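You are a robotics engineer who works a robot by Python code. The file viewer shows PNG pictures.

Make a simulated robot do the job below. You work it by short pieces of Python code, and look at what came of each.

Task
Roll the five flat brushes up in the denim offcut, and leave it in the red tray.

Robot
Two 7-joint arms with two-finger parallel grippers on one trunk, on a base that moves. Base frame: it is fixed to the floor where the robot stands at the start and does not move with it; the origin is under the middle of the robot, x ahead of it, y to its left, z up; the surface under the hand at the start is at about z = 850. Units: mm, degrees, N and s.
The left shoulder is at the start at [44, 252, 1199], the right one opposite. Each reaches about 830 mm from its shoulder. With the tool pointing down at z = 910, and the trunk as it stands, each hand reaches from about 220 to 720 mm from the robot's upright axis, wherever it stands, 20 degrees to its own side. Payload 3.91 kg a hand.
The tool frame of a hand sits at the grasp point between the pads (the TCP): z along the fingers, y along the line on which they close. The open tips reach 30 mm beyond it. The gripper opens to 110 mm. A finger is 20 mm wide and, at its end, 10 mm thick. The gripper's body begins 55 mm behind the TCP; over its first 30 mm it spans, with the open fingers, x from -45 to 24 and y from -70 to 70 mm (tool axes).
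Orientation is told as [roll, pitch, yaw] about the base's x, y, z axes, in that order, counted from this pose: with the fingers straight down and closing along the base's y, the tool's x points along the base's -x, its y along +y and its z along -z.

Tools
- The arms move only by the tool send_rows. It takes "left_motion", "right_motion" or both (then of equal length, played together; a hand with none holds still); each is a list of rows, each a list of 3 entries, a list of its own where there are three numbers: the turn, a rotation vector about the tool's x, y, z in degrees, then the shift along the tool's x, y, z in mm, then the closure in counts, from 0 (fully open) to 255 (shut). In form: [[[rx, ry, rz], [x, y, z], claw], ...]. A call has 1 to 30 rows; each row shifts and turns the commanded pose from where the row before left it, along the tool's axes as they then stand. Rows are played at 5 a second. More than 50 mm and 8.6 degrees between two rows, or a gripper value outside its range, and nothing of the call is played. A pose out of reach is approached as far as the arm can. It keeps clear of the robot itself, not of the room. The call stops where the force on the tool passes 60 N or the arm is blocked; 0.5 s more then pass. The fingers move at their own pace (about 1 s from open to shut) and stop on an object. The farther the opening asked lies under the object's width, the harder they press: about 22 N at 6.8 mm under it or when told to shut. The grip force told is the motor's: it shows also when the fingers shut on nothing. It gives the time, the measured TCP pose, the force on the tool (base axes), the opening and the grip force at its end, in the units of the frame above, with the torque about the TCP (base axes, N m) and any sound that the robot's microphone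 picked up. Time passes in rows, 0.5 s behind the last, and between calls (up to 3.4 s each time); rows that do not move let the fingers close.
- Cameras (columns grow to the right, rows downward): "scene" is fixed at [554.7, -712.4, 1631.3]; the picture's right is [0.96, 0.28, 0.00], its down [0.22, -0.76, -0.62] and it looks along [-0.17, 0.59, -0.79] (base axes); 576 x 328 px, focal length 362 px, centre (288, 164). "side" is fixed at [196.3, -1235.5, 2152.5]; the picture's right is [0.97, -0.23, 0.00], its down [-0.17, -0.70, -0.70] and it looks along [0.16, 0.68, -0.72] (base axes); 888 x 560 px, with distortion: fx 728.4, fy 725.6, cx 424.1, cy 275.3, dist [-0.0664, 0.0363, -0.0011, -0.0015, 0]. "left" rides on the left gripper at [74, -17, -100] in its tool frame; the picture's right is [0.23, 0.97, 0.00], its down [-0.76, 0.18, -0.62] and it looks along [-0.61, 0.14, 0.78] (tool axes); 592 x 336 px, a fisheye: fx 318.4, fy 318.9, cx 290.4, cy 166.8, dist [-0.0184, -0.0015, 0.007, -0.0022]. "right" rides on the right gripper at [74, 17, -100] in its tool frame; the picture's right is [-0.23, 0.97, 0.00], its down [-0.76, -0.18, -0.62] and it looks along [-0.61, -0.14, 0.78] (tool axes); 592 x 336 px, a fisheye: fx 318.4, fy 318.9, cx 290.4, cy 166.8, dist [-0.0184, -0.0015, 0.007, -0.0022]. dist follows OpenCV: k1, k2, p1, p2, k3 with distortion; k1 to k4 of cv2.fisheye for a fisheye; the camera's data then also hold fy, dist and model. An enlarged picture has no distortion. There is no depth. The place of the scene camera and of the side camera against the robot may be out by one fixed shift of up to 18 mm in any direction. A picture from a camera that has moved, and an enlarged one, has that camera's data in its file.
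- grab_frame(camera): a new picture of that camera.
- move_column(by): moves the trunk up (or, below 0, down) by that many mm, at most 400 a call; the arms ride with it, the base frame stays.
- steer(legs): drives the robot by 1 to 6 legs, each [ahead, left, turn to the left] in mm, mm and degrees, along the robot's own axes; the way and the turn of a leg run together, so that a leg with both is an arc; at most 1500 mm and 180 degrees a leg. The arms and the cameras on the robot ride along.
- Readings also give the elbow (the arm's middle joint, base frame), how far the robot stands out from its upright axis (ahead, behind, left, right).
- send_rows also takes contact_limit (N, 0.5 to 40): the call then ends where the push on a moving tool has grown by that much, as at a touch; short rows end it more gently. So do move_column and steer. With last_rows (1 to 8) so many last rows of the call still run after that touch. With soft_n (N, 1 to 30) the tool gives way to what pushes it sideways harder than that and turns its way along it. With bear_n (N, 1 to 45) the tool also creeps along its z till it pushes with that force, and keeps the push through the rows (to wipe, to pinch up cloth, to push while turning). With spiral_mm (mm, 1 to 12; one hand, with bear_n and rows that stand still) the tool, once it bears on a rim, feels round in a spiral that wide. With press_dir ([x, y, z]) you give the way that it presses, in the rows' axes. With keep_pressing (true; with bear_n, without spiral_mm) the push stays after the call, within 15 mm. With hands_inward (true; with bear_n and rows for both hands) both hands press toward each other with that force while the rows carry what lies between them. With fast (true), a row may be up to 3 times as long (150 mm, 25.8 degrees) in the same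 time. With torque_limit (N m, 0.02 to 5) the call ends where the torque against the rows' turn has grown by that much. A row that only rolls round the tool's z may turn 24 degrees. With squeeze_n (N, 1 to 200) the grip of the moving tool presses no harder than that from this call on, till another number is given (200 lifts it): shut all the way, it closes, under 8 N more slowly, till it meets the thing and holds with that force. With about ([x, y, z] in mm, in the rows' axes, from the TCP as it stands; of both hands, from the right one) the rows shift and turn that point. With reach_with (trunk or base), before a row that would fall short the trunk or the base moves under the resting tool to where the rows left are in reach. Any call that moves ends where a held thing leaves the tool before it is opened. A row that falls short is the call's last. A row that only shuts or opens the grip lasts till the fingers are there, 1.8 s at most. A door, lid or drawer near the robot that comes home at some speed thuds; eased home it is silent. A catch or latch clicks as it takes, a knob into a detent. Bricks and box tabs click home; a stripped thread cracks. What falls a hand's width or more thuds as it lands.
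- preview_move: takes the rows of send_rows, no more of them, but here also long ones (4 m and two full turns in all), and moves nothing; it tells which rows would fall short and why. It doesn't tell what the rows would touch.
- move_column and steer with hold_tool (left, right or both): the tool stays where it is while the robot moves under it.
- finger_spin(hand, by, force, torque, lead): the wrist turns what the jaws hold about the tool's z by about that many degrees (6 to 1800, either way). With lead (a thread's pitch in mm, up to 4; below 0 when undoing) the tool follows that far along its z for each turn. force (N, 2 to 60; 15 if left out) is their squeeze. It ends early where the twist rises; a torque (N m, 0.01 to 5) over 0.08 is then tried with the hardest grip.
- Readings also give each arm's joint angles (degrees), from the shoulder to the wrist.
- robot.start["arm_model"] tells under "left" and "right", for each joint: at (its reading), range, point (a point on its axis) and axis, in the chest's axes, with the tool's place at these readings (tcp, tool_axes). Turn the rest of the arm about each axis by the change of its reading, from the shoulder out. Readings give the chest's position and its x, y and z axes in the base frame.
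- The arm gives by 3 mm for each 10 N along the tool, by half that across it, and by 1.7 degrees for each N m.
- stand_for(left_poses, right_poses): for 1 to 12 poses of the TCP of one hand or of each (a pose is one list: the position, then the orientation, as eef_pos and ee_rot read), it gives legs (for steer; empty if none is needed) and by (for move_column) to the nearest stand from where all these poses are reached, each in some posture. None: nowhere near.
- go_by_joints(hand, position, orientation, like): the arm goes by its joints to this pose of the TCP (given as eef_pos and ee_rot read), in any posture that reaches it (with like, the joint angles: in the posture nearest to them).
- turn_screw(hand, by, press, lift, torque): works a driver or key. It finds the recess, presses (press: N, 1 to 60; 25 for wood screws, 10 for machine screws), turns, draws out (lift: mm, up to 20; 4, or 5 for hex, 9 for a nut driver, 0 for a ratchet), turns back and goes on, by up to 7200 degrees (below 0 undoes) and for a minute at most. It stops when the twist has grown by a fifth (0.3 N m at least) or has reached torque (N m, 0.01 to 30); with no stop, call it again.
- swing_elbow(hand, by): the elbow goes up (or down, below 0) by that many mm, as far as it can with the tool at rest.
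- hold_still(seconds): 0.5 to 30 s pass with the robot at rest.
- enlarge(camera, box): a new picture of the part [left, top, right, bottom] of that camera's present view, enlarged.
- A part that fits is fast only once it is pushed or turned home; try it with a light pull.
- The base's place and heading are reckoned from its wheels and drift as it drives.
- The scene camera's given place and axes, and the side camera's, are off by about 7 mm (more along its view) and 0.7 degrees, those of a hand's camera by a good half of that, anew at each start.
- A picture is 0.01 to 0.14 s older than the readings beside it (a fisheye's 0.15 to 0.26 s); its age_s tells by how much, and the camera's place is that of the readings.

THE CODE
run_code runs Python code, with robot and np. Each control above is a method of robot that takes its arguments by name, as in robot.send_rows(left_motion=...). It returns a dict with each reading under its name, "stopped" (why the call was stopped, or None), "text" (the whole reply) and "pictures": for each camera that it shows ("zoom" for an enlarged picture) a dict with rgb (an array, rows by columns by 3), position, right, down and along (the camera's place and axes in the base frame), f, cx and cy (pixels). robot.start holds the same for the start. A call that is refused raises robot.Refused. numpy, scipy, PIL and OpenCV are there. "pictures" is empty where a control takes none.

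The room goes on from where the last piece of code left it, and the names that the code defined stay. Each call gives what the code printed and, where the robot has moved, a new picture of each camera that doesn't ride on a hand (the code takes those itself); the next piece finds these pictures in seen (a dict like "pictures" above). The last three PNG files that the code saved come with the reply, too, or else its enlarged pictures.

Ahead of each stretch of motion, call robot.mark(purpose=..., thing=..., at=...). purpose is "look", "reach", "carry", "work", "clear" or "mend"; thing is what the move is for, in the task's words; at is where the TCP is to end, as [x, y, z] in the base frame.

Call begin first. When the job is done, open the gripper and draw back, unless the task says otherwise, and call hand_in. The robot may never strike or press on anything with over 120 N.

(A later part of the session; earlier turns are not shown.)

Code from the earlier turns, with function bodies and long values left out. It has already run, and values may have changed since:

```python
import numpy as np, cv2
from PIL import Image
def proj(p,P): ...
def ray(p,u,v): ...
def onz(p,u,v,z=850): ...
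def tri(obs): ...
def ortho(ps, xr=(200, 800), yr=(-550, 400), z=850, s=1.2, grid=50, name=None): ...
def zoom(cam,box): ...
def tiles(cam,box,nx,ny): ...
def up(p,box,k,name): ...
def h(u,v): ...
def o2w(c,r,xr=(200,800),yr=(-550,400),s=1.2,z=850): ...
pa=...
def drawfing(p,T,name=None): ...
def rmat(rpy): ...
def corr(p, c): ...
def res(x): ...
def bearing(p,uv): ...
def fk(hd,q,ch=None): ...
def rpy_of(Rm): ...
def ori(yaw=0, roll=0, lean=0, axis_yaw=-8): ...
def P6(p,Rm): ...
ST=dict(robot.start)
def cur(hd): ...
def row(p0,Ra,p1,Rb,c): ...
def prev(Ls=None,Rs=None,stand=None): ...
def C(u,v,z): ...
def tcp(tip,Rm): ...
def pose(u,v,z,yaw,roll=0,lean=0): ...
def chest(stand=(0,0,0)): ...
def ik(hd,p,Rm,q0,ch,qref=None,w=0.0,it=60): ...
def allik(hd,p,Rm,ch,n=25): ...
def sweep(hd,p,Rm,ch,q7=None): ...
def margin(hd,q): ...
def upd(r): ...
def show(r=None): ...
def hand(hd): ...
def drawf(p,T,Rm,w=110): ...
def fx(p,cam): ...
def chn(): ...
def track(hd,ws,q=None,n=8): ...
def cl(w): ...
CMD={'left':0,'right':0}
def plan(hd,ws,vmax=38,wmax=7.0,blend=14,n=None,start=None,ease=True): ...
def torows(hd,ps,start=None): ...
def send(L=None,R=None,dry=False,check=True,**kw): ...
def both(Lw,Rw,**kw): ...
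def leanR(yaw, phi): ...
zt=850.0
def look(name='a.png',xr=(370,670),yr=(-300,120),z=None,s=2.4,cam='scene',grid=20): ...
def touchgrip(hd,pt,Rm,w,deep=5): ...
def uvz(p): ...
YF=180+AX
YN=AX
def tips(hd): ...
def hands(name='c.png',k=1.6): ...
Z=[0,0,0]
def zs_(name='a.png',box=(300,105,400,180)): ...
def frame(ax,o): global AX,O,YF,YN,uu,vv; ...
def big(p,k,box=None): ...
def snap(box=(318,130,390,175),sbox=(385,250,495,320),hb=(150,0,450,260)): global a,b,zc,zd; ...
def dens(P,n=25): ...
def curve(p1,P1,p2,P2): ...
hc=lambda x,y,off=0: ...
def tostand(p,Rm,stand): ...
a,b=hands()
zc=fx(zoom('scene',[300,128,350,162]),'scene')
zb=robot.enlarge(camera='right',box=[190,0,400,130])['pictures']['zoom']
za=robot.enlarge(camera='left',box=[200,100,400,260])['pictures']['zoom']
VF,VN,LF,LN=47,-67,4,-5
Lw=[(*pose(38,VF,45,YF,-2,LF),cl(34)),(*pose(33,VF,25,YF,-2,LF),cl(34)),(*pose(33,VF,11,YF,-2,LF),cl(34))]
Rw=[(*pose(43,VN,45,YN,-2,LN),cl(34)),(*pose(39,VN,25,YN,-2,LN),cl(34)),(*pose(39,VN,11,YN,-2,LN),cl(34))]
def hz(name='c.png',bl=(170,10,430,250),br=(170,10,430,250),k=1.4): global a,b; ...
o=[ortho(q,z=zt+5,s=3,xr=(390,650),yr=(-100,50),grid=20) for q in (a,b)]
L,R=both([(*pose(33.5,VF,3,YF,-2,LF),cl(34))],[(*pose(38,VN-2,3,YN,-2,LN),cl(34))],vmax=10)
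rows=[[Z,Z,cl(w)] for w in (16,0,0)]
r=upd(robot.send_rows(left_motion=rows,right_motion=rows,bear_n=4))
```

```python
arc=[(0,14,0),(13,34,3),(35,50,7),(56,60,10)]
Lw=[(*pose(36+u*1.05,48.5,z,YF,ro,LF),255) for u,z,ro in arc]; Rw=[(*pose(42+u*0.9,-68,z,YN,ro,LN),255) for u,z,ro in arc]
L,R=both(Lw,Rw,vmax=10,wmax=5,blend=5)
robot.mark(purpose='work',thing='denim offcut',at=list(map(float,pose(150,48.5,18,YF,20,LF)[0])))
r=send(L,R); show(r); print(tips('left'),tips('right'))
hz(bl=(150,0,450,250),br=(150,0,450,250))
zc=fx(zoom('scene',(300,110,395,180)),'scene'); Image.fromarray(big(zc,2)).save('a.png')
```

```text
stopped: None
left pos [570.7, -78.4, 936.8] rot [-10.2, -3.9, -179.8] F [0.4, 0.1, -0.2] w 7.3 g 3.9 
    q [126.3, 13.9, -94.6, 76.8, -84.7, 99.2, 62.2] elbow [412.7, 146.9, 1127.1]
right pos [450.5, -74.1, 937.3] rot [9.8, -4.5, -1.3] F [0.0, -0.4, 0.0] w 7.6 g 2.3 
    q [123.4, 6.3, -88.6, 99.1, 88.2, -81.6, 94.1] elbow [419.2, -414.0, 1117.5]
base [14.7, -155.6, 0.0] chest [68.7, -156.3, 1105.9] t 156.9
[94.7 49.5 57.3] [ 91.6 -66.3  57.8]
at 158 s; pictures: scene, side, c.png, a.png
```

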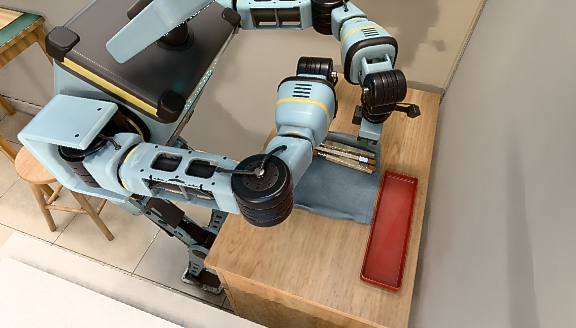

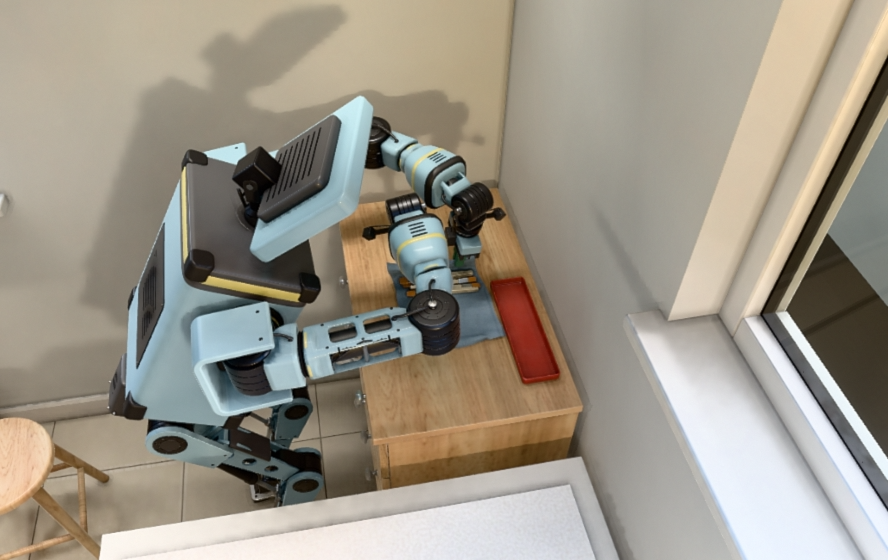

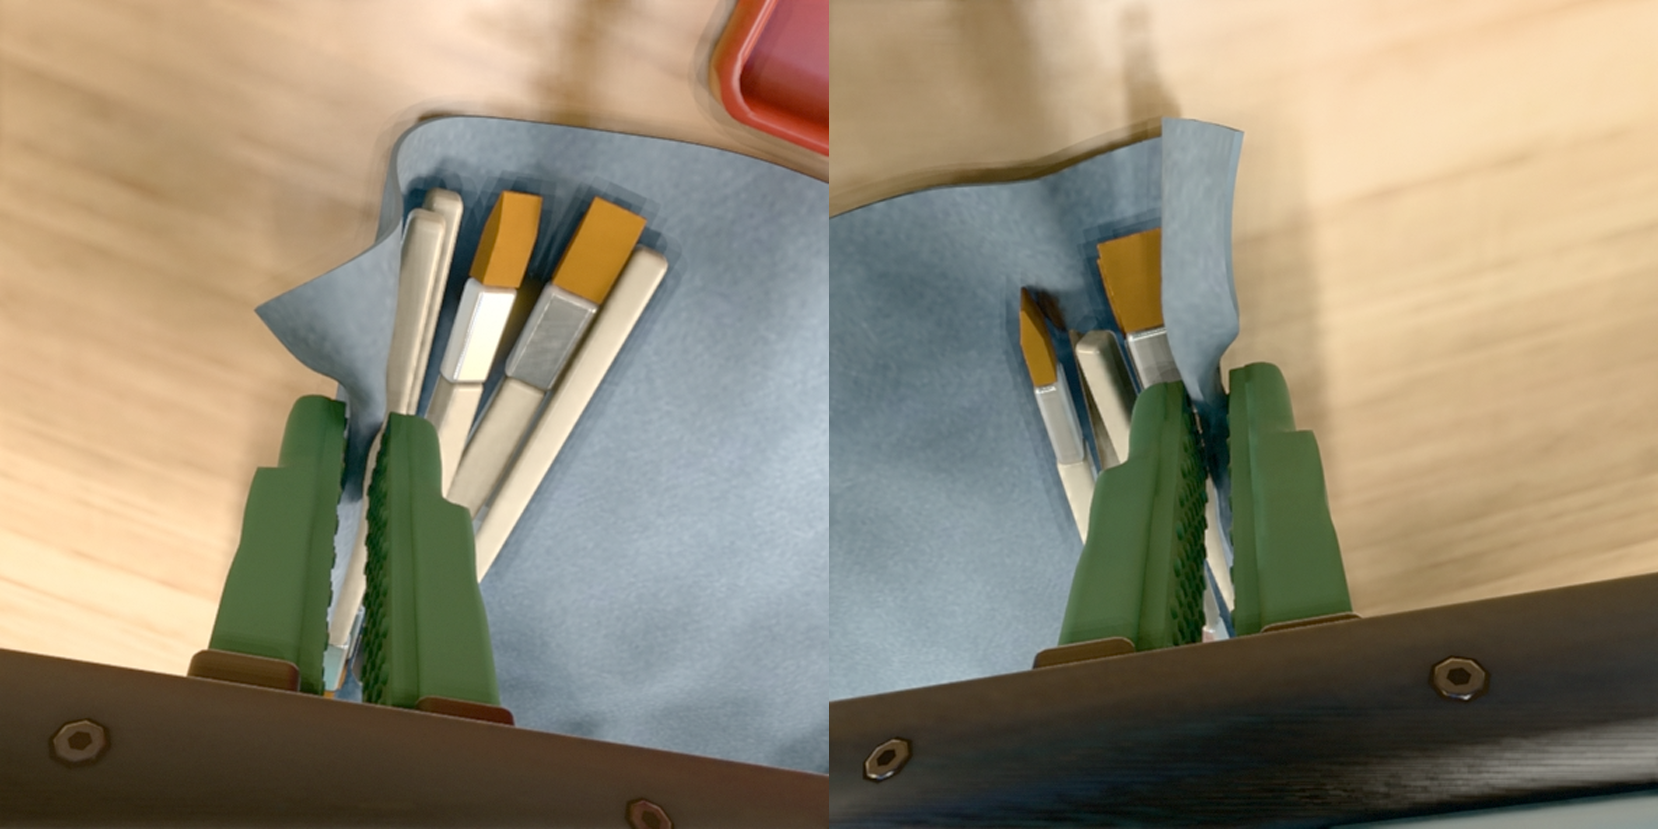

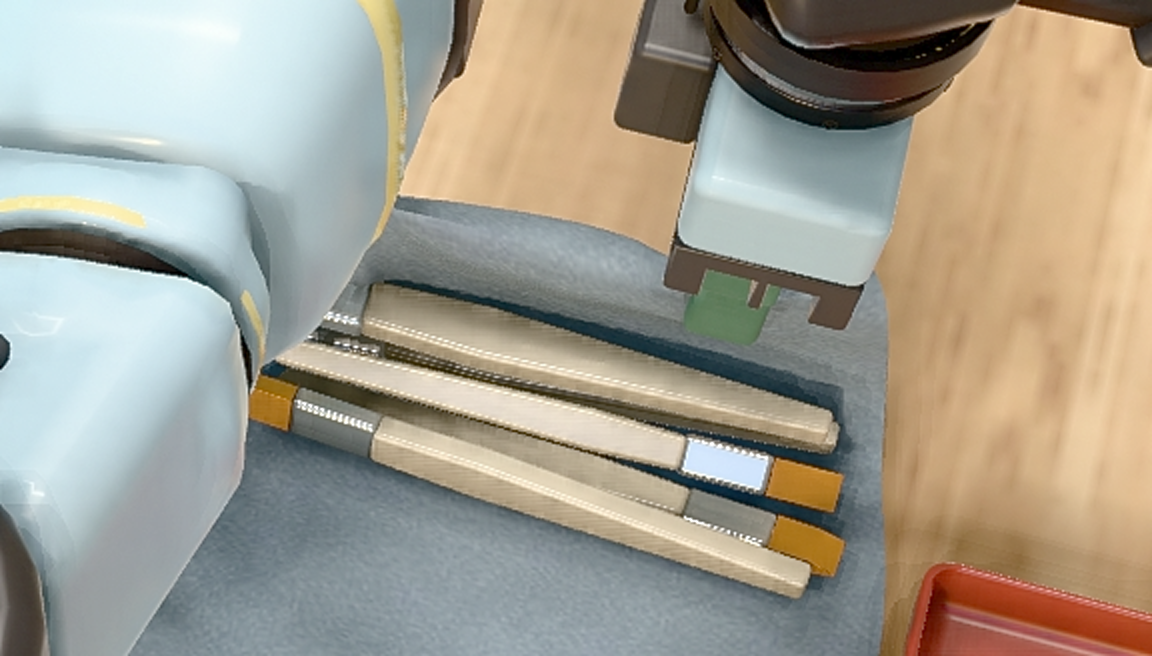

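```python
arc=[(101,68,11),(114,65,14),(128,56,18),(139,43,22),(143,29,26)]
Lw=[(*pose(u+2,49,z,YF,ro,LF),255) for u,z,ro in arc]; Rw=[(*pose(u-3,-67,z,YN,ro,LN),255) for u,z,ro in arc]
L,R=both(Lw[:2],Rw[:2],vmax=7,wmax=5,blend=3)
r=send(L,R); print(tips('left'),tips('right'))
hz(bl=(150,0,450,250),br=(150,0,450,250))
zc=fx(zoom('scene',(300,110,395,180)),'scene'); Image.fromarray(big(zc,2)).save('a.png')
o=[ortho(q,z=zt+8,s=3,xr=(390,650),yr=(-170,-20),grid=20) for q in (a,b)]
Image.fromarray(np.hstack(o)).save('b.png')
```

```text
[114.   48.2  65.7] [110.9 -69.6  68.2]
at 163 s; pictures: scene, side, c.png, a.png, b.png
```

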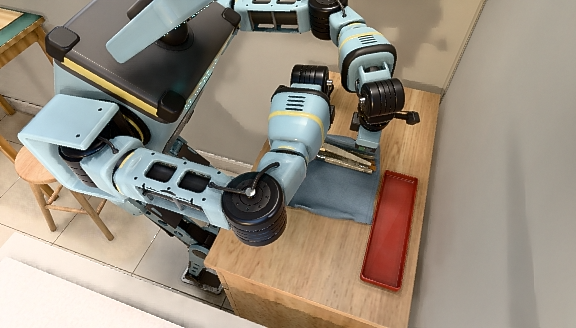

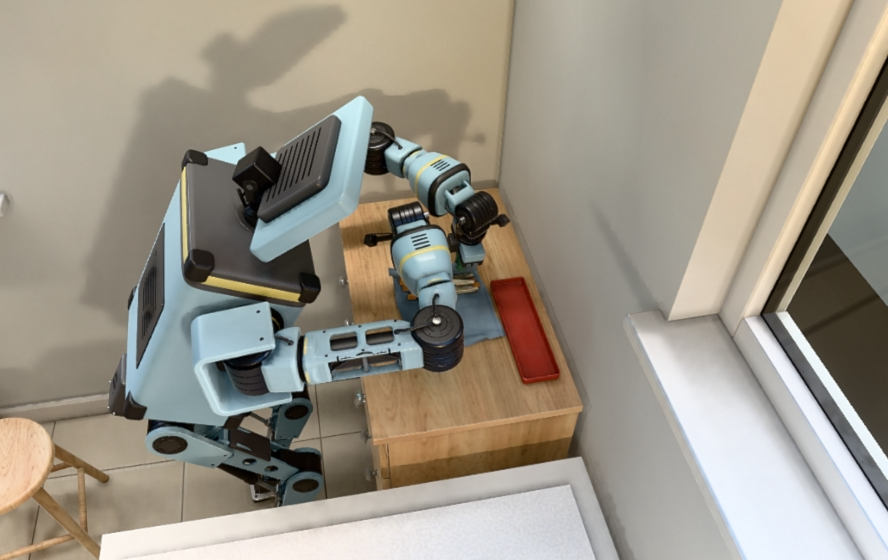

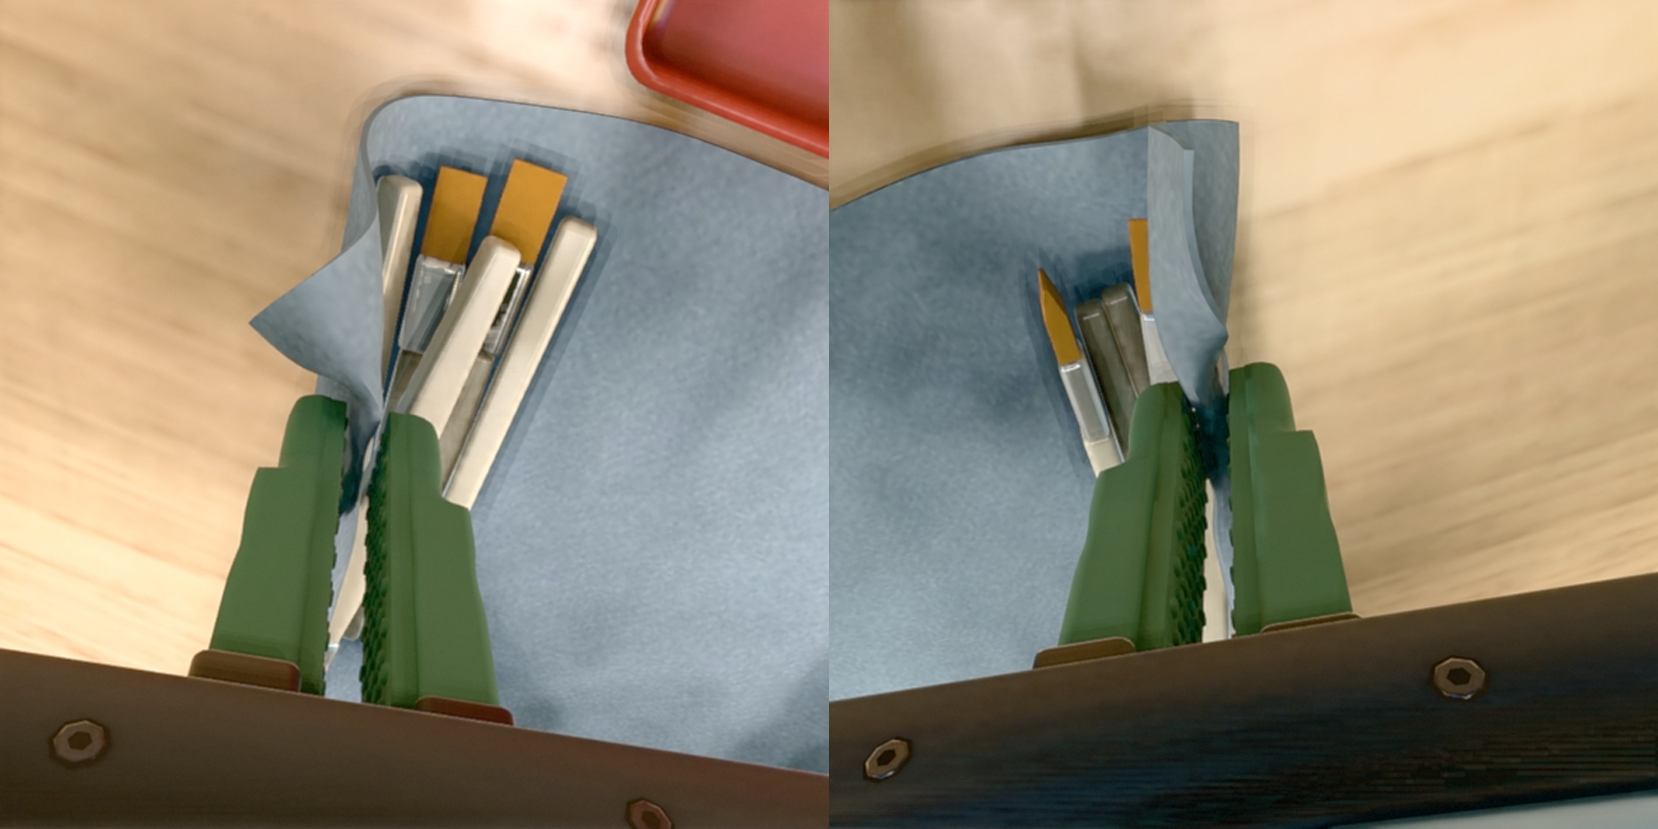

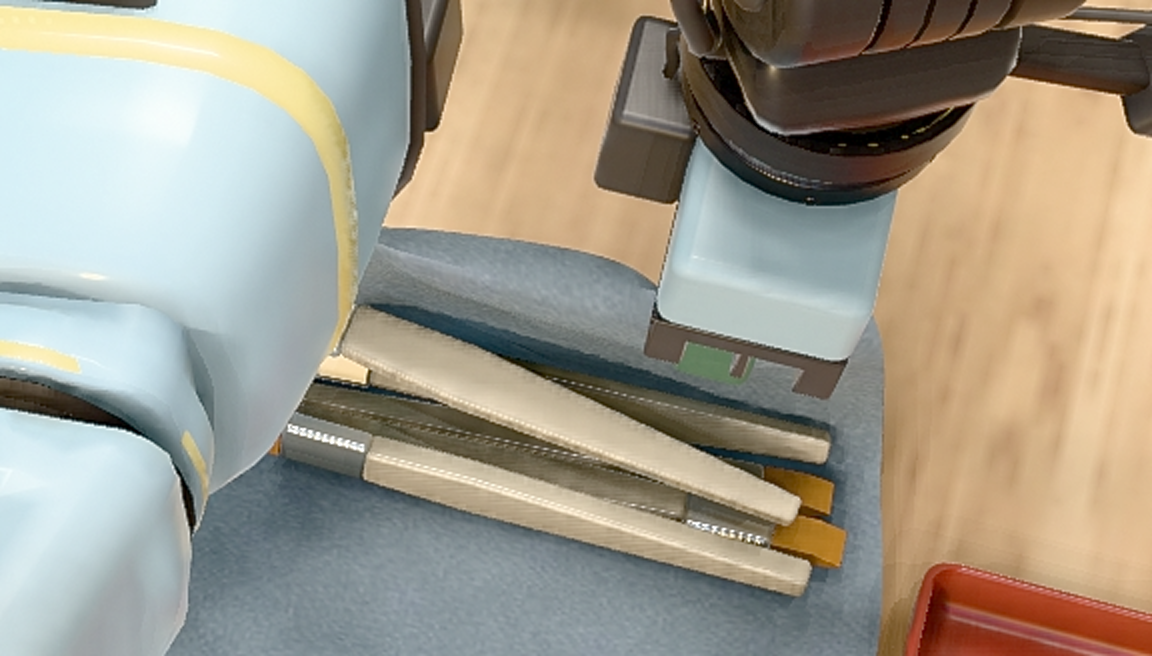

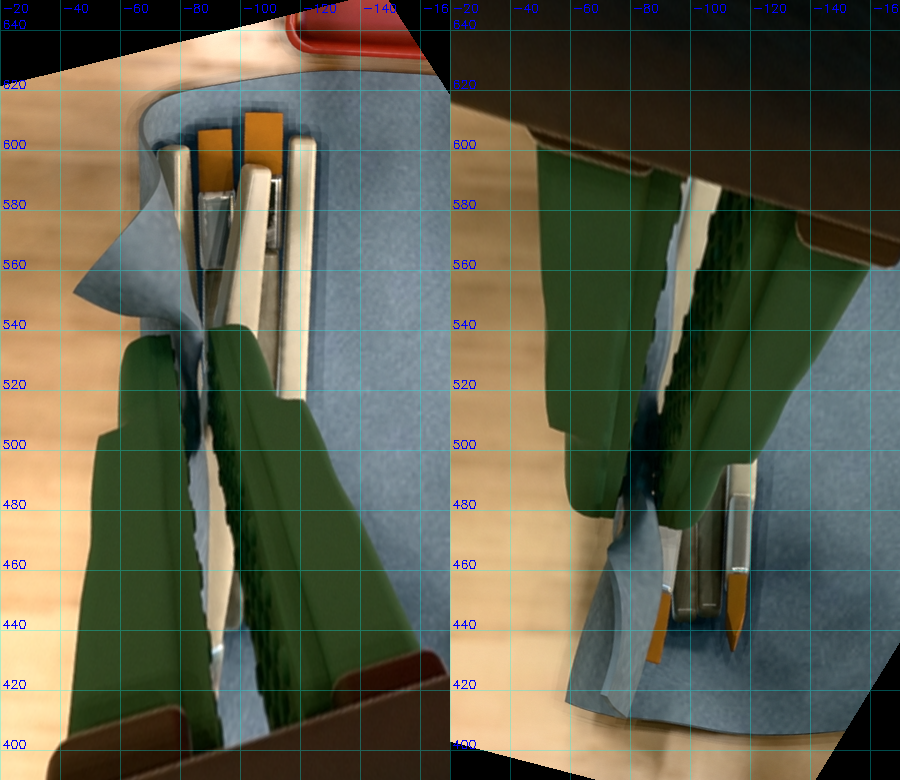

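```python
arc=[(128,58,18),(140,45,22),(147,29,26)]
Lw=[(*pose(u+1.5,49,z,YF,ro,LF),255) for u,z,ro in arc]; Rw=[(*pose(u-2,-68,z,YN,ro,LN),255) for u,z,ro in arc]
L,R=both(Lw,Rw,vmax=10,wmax=5,blend=3)
r=send(L,R); show(r); print(tips('left'),tips('right'))
hz(bl=(150,0,450,250),br=(150,0,450,250))
zc=fx(zoom('scene',(300,110,395,180)),'scene'); Image.fromarray(big(zc,2)).save('a.png')
```

```text
stopped: None
left pos [567.9, -139.8, 906.7] rot [-26.1, -3.7, -178.9] F [0.4, 0.0, 0.7] w 7.0 g 3.4 
    q [126.5, -6.6, -105.7, 57.6, -84.5, 104.6, 61.6] elbow [411.7, 32.1, 1124.4]
right pos [448.9, -134.5, 903.8] rot [26.4, -4.7, -2.9] F [0.4, -0.3, 0.0] w 7.6 g 3.0 
    q [114.2, 25.7, -87.7, 115.0, 79.5, -65.8, 92.1] elbow [398.9, -523.7, 1064.4]
base [14.7, -155.6, 0.0] chest [68.7, -156.4, 1105.9] t 168.6
[148.2  47.2  29.8] [143.9 -67.   27. ]
at 169 s; pictures: scene, side, c.png, a.png
```

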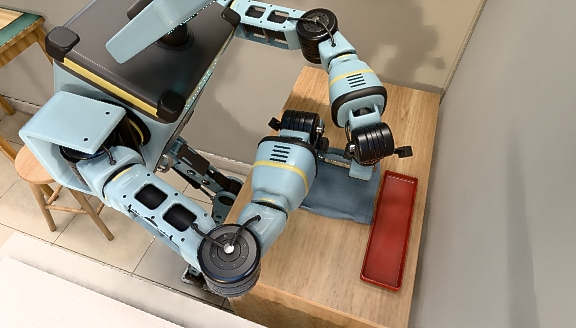

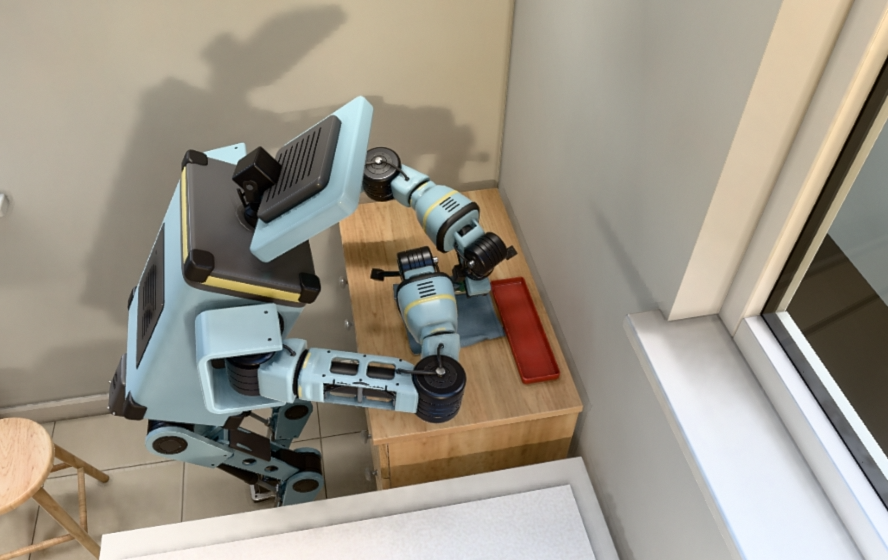

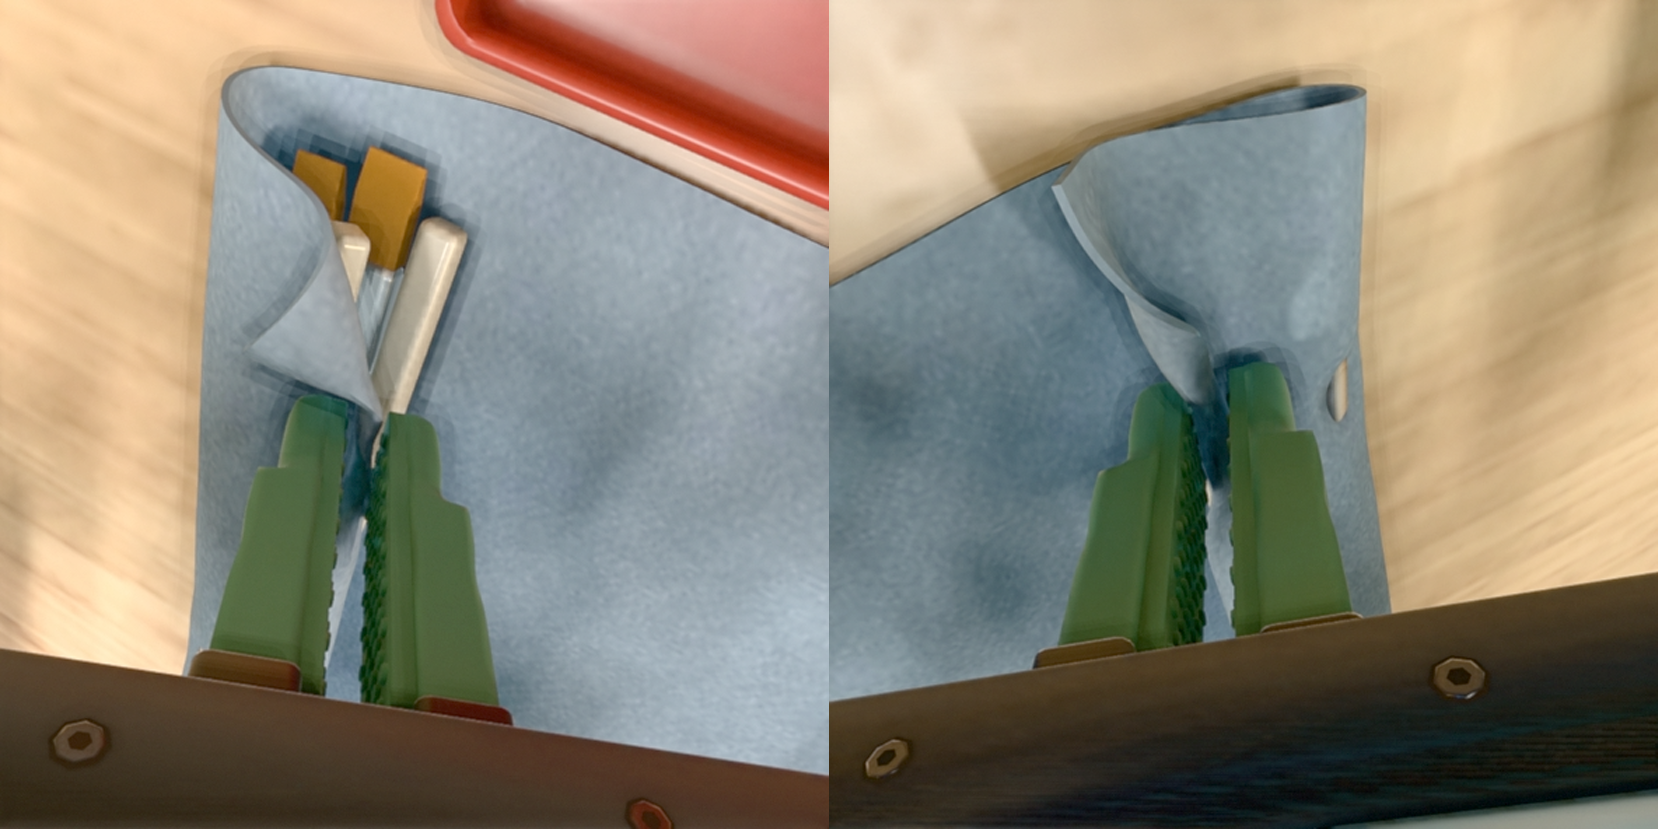

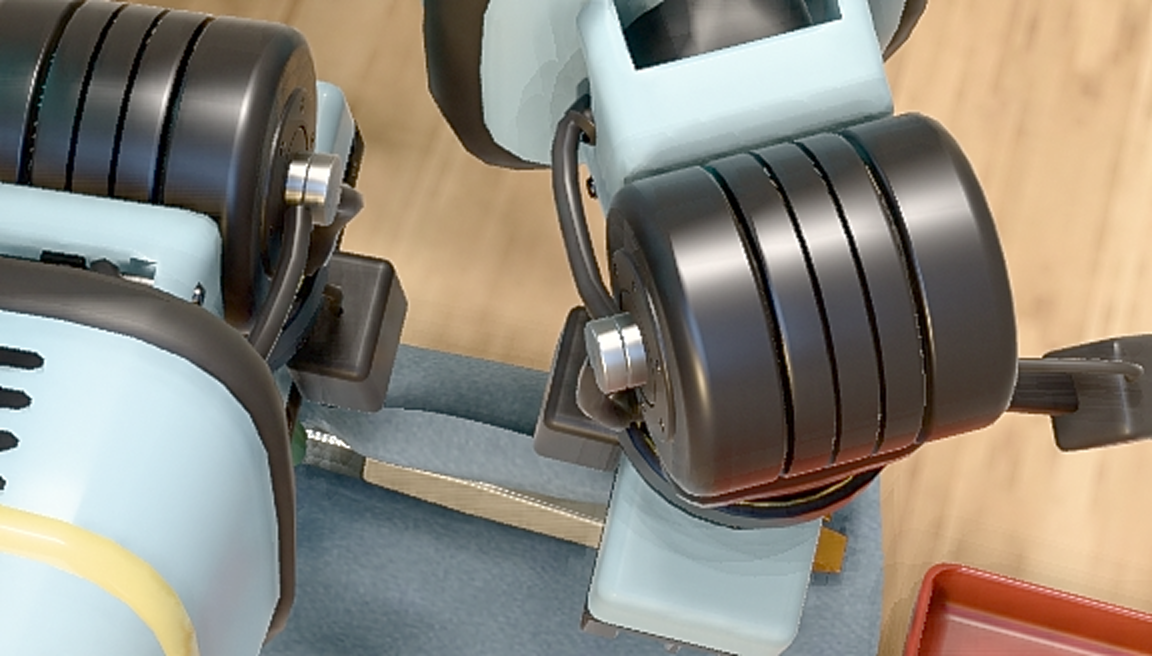

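```python
import inspect
print(tips('left'), tips('right'), CMD)
```

```text
[148.2  47.2  29.8] [143.9 -67.   27. ] {'left': 255, 'right': 255}
at 169 s; pictures: none, as the robot has not moved
```

```python
snap()
print(ST['left_eef_pos'],ST['left_ee_rot'],ST['right_eef_pos'],ST['right_ee_rot'])
```

```text
[567.9, -139.8, 906.7] [-26.1, -3.7, -178.9] [448.9, -134.5, 903.8] [26.4, -4.7, -2.9]
at 169 s; pictures: a.png, b.png, c.png
```

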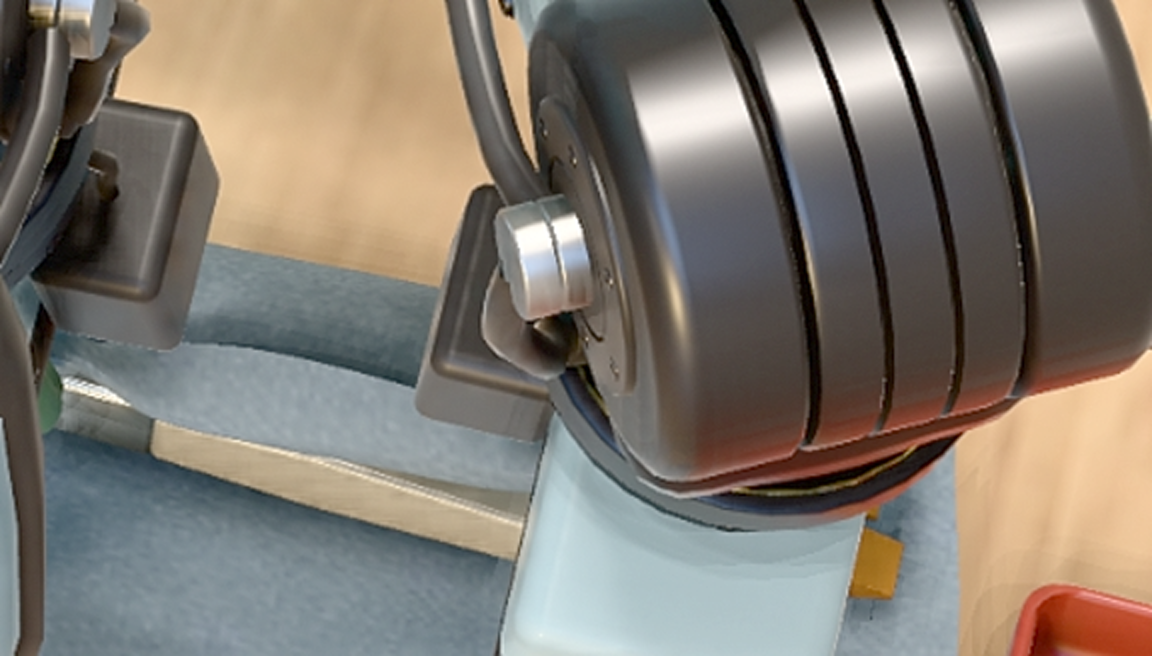

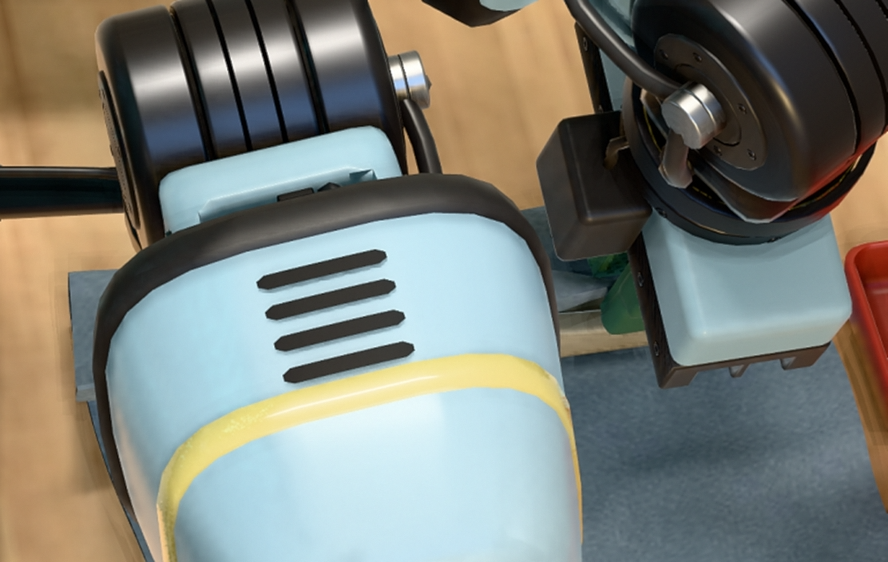

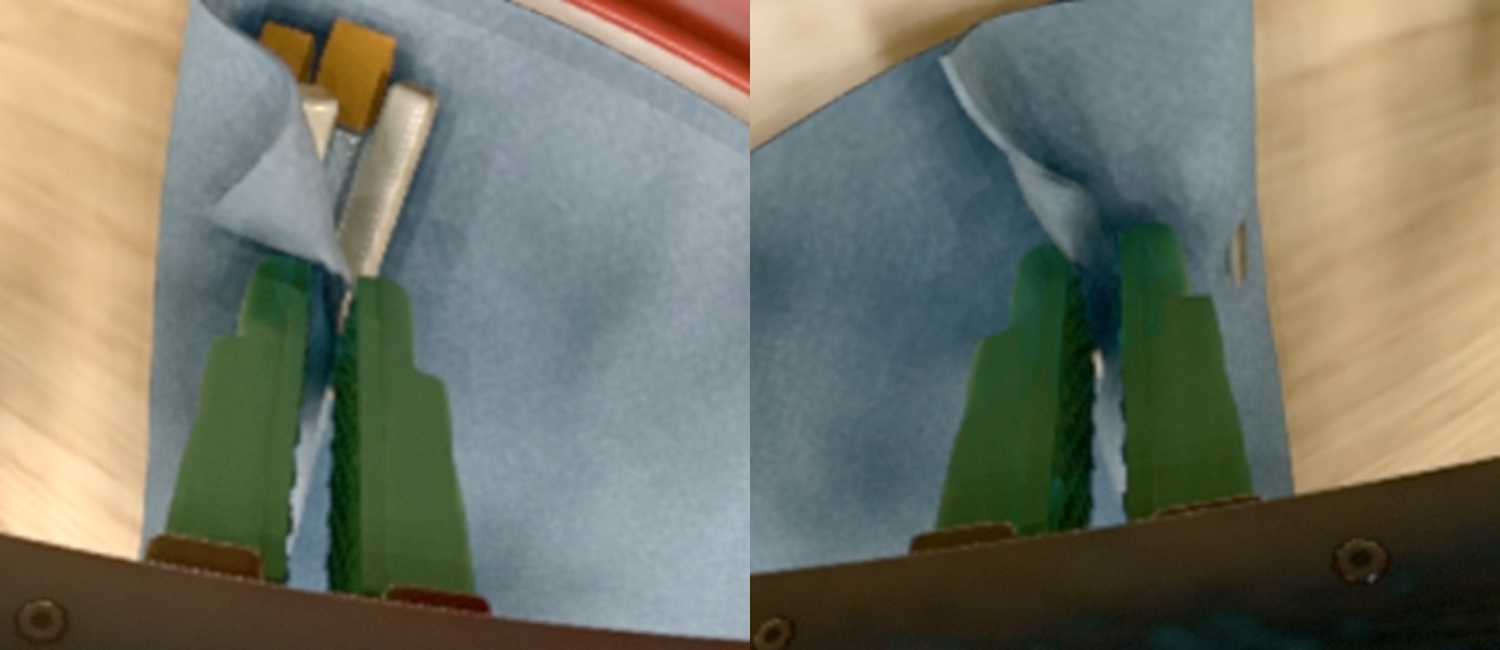

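```python
VF,VN,LF,LN=50,-62,-2,-10
c=cl(34)
pl,Rl=cur('left');pr,Rr=cur('right')
Lw=[(*pose(160,47,30,YF,16,3),c),(*pose(176,47,27,YF,8,2),c),(*pose(198,48,30,YF,4,1),c),(*pose(240,VF,52,YF,2,0),c),(*pose(283,VF,42,YF,1.5,LF),c)]
Rw=[(*pose(157,-67,29,YN,16,-6),c),(*pose(174,-67,27,YN,8,-7),c),(*pose(198,-66,30,YN,4,-8),c),(*pose(240,VN,52,YN,2,-9),c),(*pose(283,VN,42,YN,2,LN),c)]
L,R=both(Lw,Rw,vmax=16,wmax=5,blend=5)
L=[(pl,Rl,c)]*2+L; R=[(pr,Rr,c)]*2+R
send(L=L,R=R,dry=True)
for l,r_ in zip(L,R): print(uvz(l[0]+30*l[1][:,2]),uvz(r_[0]+30*r_[1][:,2]))
```

```text
15 rows: every row is in reach
[148.2  47.2  29.8] [143.9 -67.   27. ]
[148.2  47.2  29.8] [143.9 -67.   27. ]
[150.1  47.2  29.8] [146.  -67.   27.3]
[154.   47.1  29.8] [150.2 -67.   27.9]
[159.9  47.   29.8] [156.7 -67.   28.7]
[168.7  47.   28.3] [166.3 -67.   27.8]
[180.2  47.2  27.7] [178.6 -66.8  27.7]
[196.1  47.9  30.2] [194.9 -66.1  29.9]
[210.3  48.6  36.4] [209.6 -64.9  36.1]
[224.   49.2  43.6] [223.5 -63.6  43.4]
[237.7  49.8  50.1] [237.6 -62.3  50. ]
[252.3  50.   49.1] [252.3 -62.   49.1]
[267.3  50.   45.6] [267.3 -62.   45.7]
[277.8  50.   43.2] [277.8 -62.   43.2]
[283.  50.  42.] [283. -62.  42.]
at 169 s; pictures: scene, side
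```

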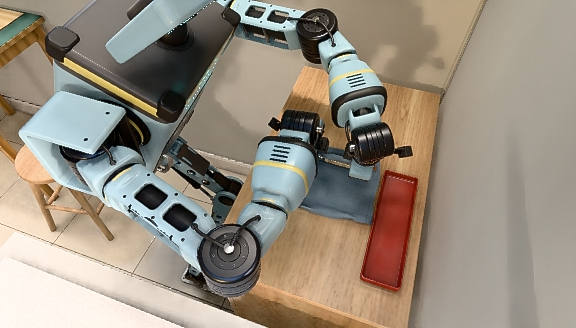

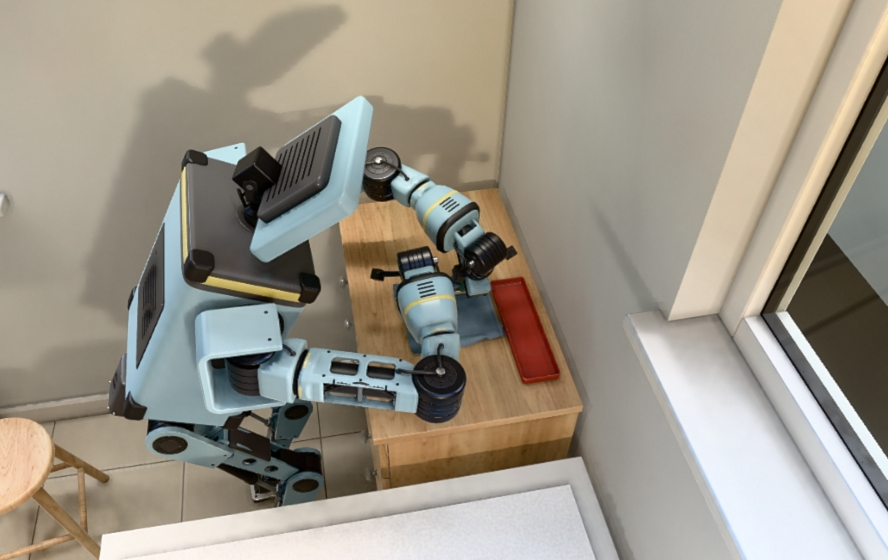

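```python
_=look('a.png',xr=(380,680),yr=(-320,-120),s=3.5)
```

```text
at 169 s; pictures: a.png
```

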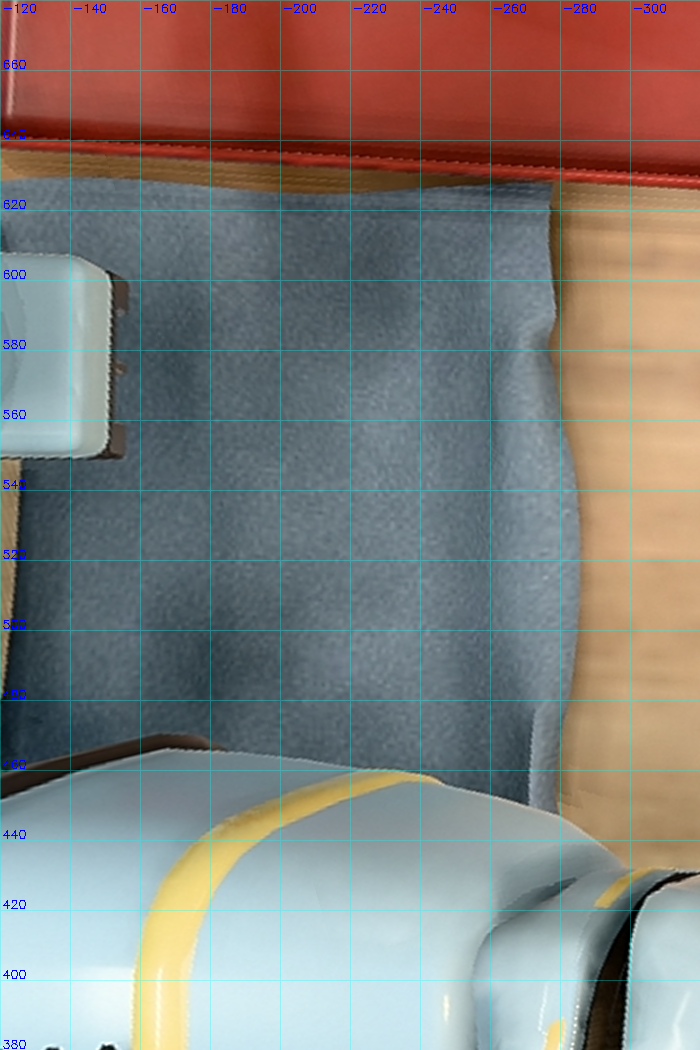

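```python
robot.mark(purpose='clear',thing='denim offcut',at=[float(x) for x in Rw[2][0]])
r=send(L=L[:8],R=R[:8]) if False else None
robot.mark(purpose='reach',thing='denim offcut',at=[float(x) for x in Rw[-1][0]])
r=send(L=L,R=R); show(r)
print(tips('left'),tips('right'))
snap(box=(300,130,400,235),sbox=(385,250,515,350),hb=(60,0,530,300))
Image.fromarray(np.hstack([big(a,1.6),big(b,1.6)])).save('c.png')
```

```text
stopped: None
left pos [569.5, -264.6, 920.3] rot [-1.3, 1.6, 179.4] F [0.6, -0.7, -0.4] w 34.4 g 0.2 
    q [125.1, -12.8, -95.4, 52.0, -84.4, 88.3, 63.8] elbow [402.2, -5.2, 1121.2]
right pos [452.4, -259.2, 923.0] rot [2.0, -10.2, -0.9] F [-0.5, 0.4, -0.6] w 34.5 g 0.1 
    q [125.9, 34.8, -93.2, 122.5, 83.8, -85.4, 88.9] elbow [374.6, -571.1, 1121.8]
base [14.7, -155.6, 0.0] chest [68.7, -155.7, 1102.8] t 172.8
[285.5  52.8  40.3] [280.8 -59.8  43.5]
at 173 s; pictures: scene, side, a.png, b.png, c.png
```

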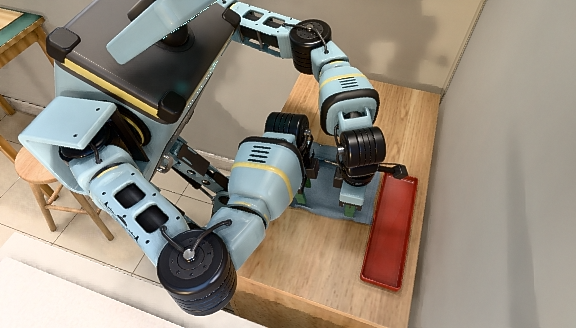

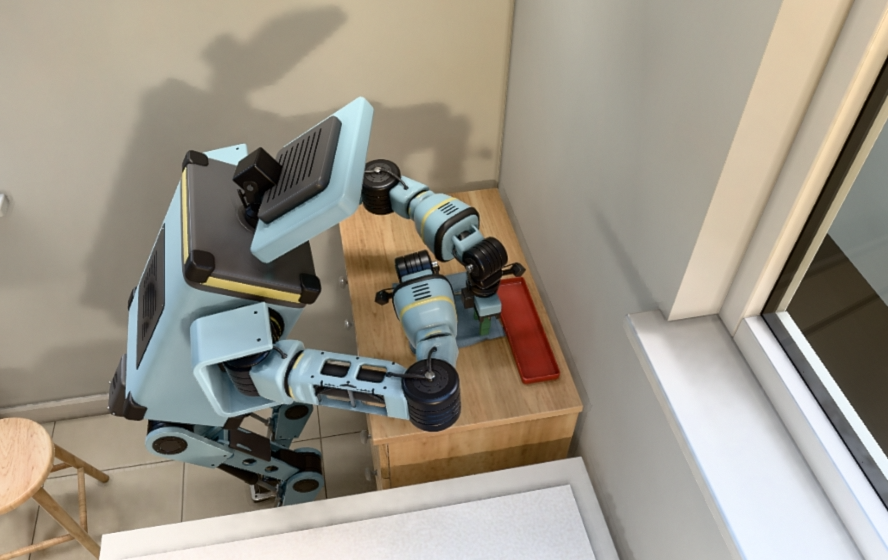

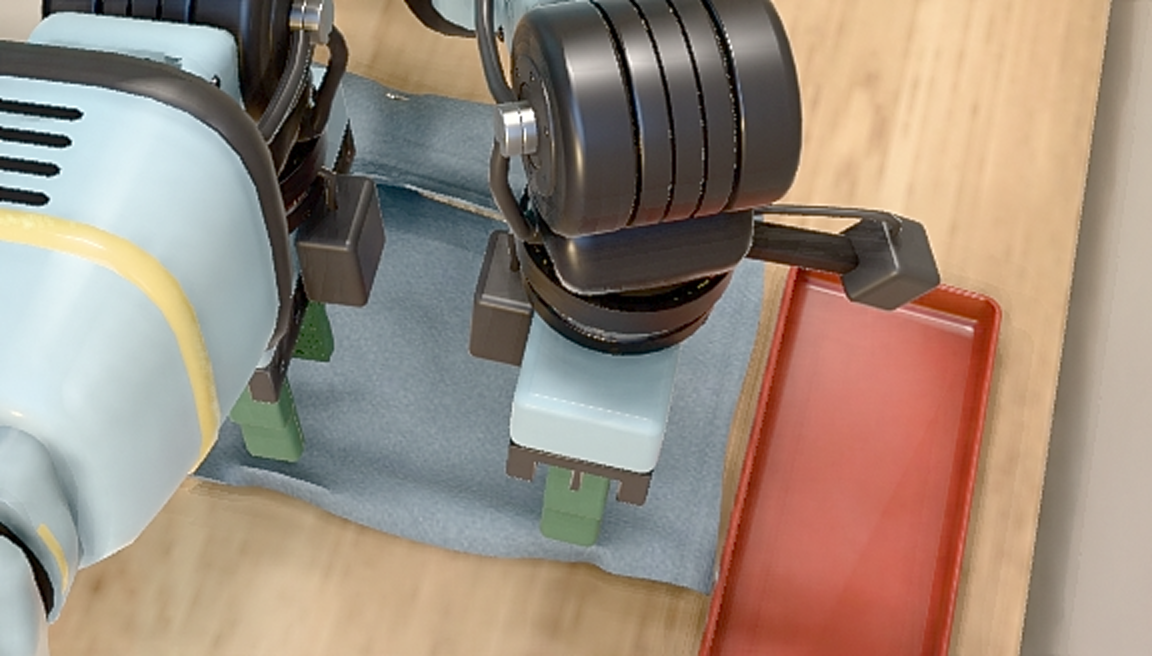

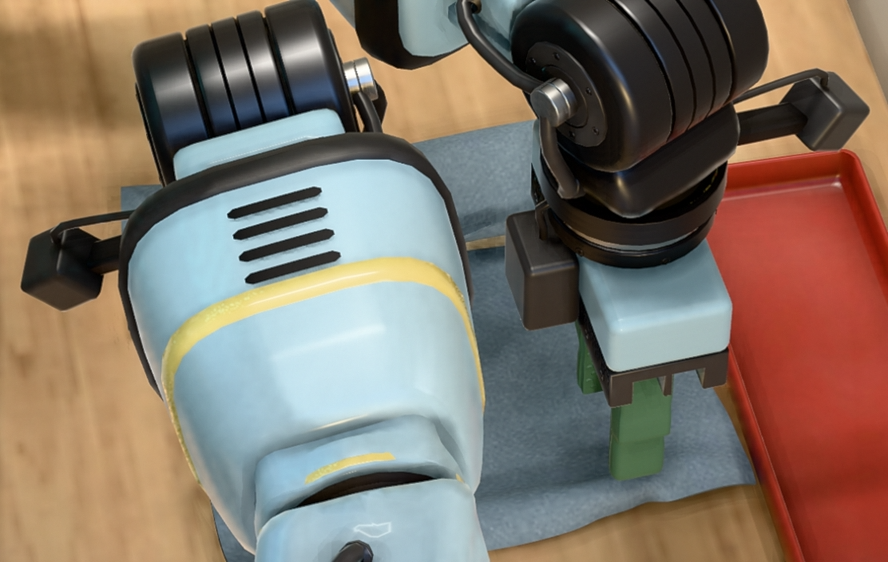

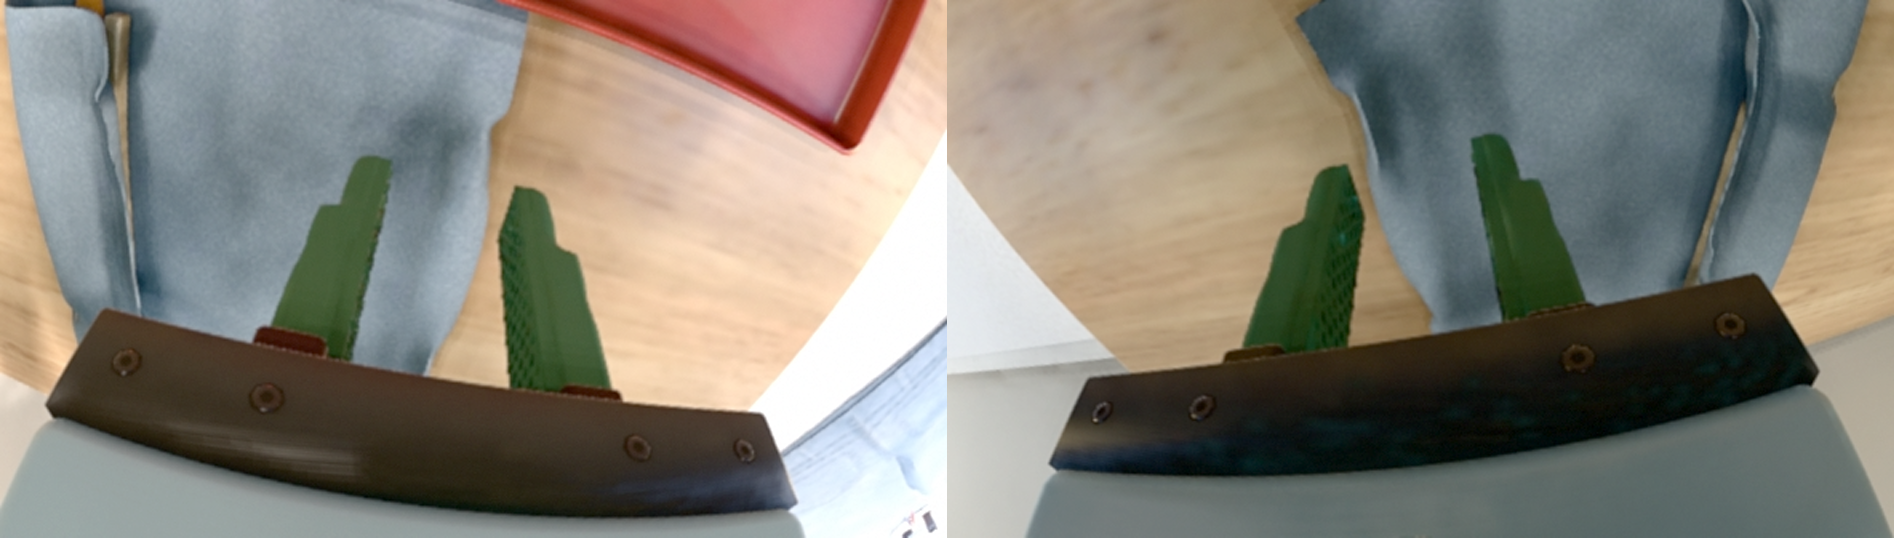

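```python
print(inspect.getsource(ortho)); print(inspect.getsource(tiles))
pa=[fx(q,'left') for q in tiles('left',[0,0,380,240],2,1)]
pb=[fx(q,'right') for q in tiles('right',[190,0,591,240],2,1)]
ia=ortho(pa,z=zt+3,s=2.6,xr=(480,660),yr=(-320,-20),grid=20,name='a.png')
ib=ortho(pb,z=zt+3,s=2.6,xr=(380,560),yr=(-320,-20),grid=20,name='b.png')
hz(bl=(0,0,150,220),br=(440,0,591,220),k=1.3)
```

```text
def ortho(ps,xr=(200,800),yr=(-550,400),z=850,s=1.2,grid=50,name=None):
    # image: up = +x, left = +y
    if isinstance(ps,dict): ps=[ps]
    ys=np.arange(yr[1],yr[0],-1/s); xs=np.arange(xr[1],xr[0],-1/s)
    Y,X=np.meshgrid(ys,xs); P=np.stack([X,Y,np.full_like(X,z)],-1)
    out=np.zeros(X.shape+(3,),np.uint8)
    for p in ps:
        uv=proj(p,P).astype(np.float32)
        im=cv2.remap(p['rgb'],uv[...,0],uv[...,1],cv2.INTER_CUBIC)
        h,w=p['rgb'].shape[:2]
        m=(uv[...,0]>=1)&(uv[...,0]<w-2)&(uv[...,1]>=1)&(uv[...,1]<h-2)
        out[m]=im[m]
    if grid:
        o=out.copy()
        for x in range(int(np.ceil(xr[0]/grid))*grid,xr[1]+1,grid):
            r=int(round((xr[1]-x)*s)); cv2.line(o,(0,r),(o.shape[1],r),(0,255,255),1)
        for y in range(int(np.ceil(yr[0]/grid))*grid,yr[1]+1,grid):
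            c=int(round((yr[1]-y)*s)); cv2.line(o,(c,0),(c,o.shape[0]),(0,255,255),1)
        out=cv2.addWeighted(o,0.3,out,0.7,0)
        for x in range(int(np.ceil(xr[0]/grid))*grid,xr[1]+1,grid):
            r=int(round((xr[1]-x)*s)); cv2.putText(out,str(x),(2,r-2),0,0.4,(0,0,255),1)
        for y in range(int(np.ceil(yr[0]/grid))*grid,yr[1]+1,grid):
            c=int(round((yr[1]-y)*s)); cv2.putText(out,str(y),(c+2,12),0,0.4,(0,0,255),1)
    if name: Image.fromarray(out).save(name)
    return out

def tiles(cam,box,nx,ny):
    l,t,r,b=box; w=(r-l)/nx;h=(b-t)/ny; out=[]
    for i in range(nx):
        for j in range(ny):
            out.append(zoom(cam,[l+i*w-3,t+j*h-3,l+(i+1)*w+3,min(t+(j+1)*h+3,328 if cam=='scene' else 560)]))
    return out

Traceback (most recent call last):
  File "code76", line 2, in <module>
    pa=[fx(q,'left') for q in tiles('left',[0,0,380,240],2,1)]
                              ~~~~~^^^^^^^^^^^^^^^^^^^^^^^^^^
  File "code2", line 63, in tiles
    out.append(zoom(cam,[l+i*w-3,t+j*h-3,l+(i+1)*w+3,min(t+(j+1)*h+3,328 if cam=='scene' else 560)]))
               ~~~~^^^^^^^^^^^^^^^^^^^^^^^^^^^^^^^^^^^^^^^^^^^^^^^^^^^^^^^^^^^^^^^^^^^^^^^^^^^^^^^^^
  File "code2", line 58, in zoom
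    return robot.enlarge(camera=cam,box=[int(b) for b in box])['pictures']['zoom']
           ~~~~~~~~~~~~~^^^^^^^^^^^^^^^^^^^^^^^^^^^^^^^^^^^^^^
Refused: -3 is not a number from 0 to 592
at 173 s; pictures: none, as the robot has not moved
```

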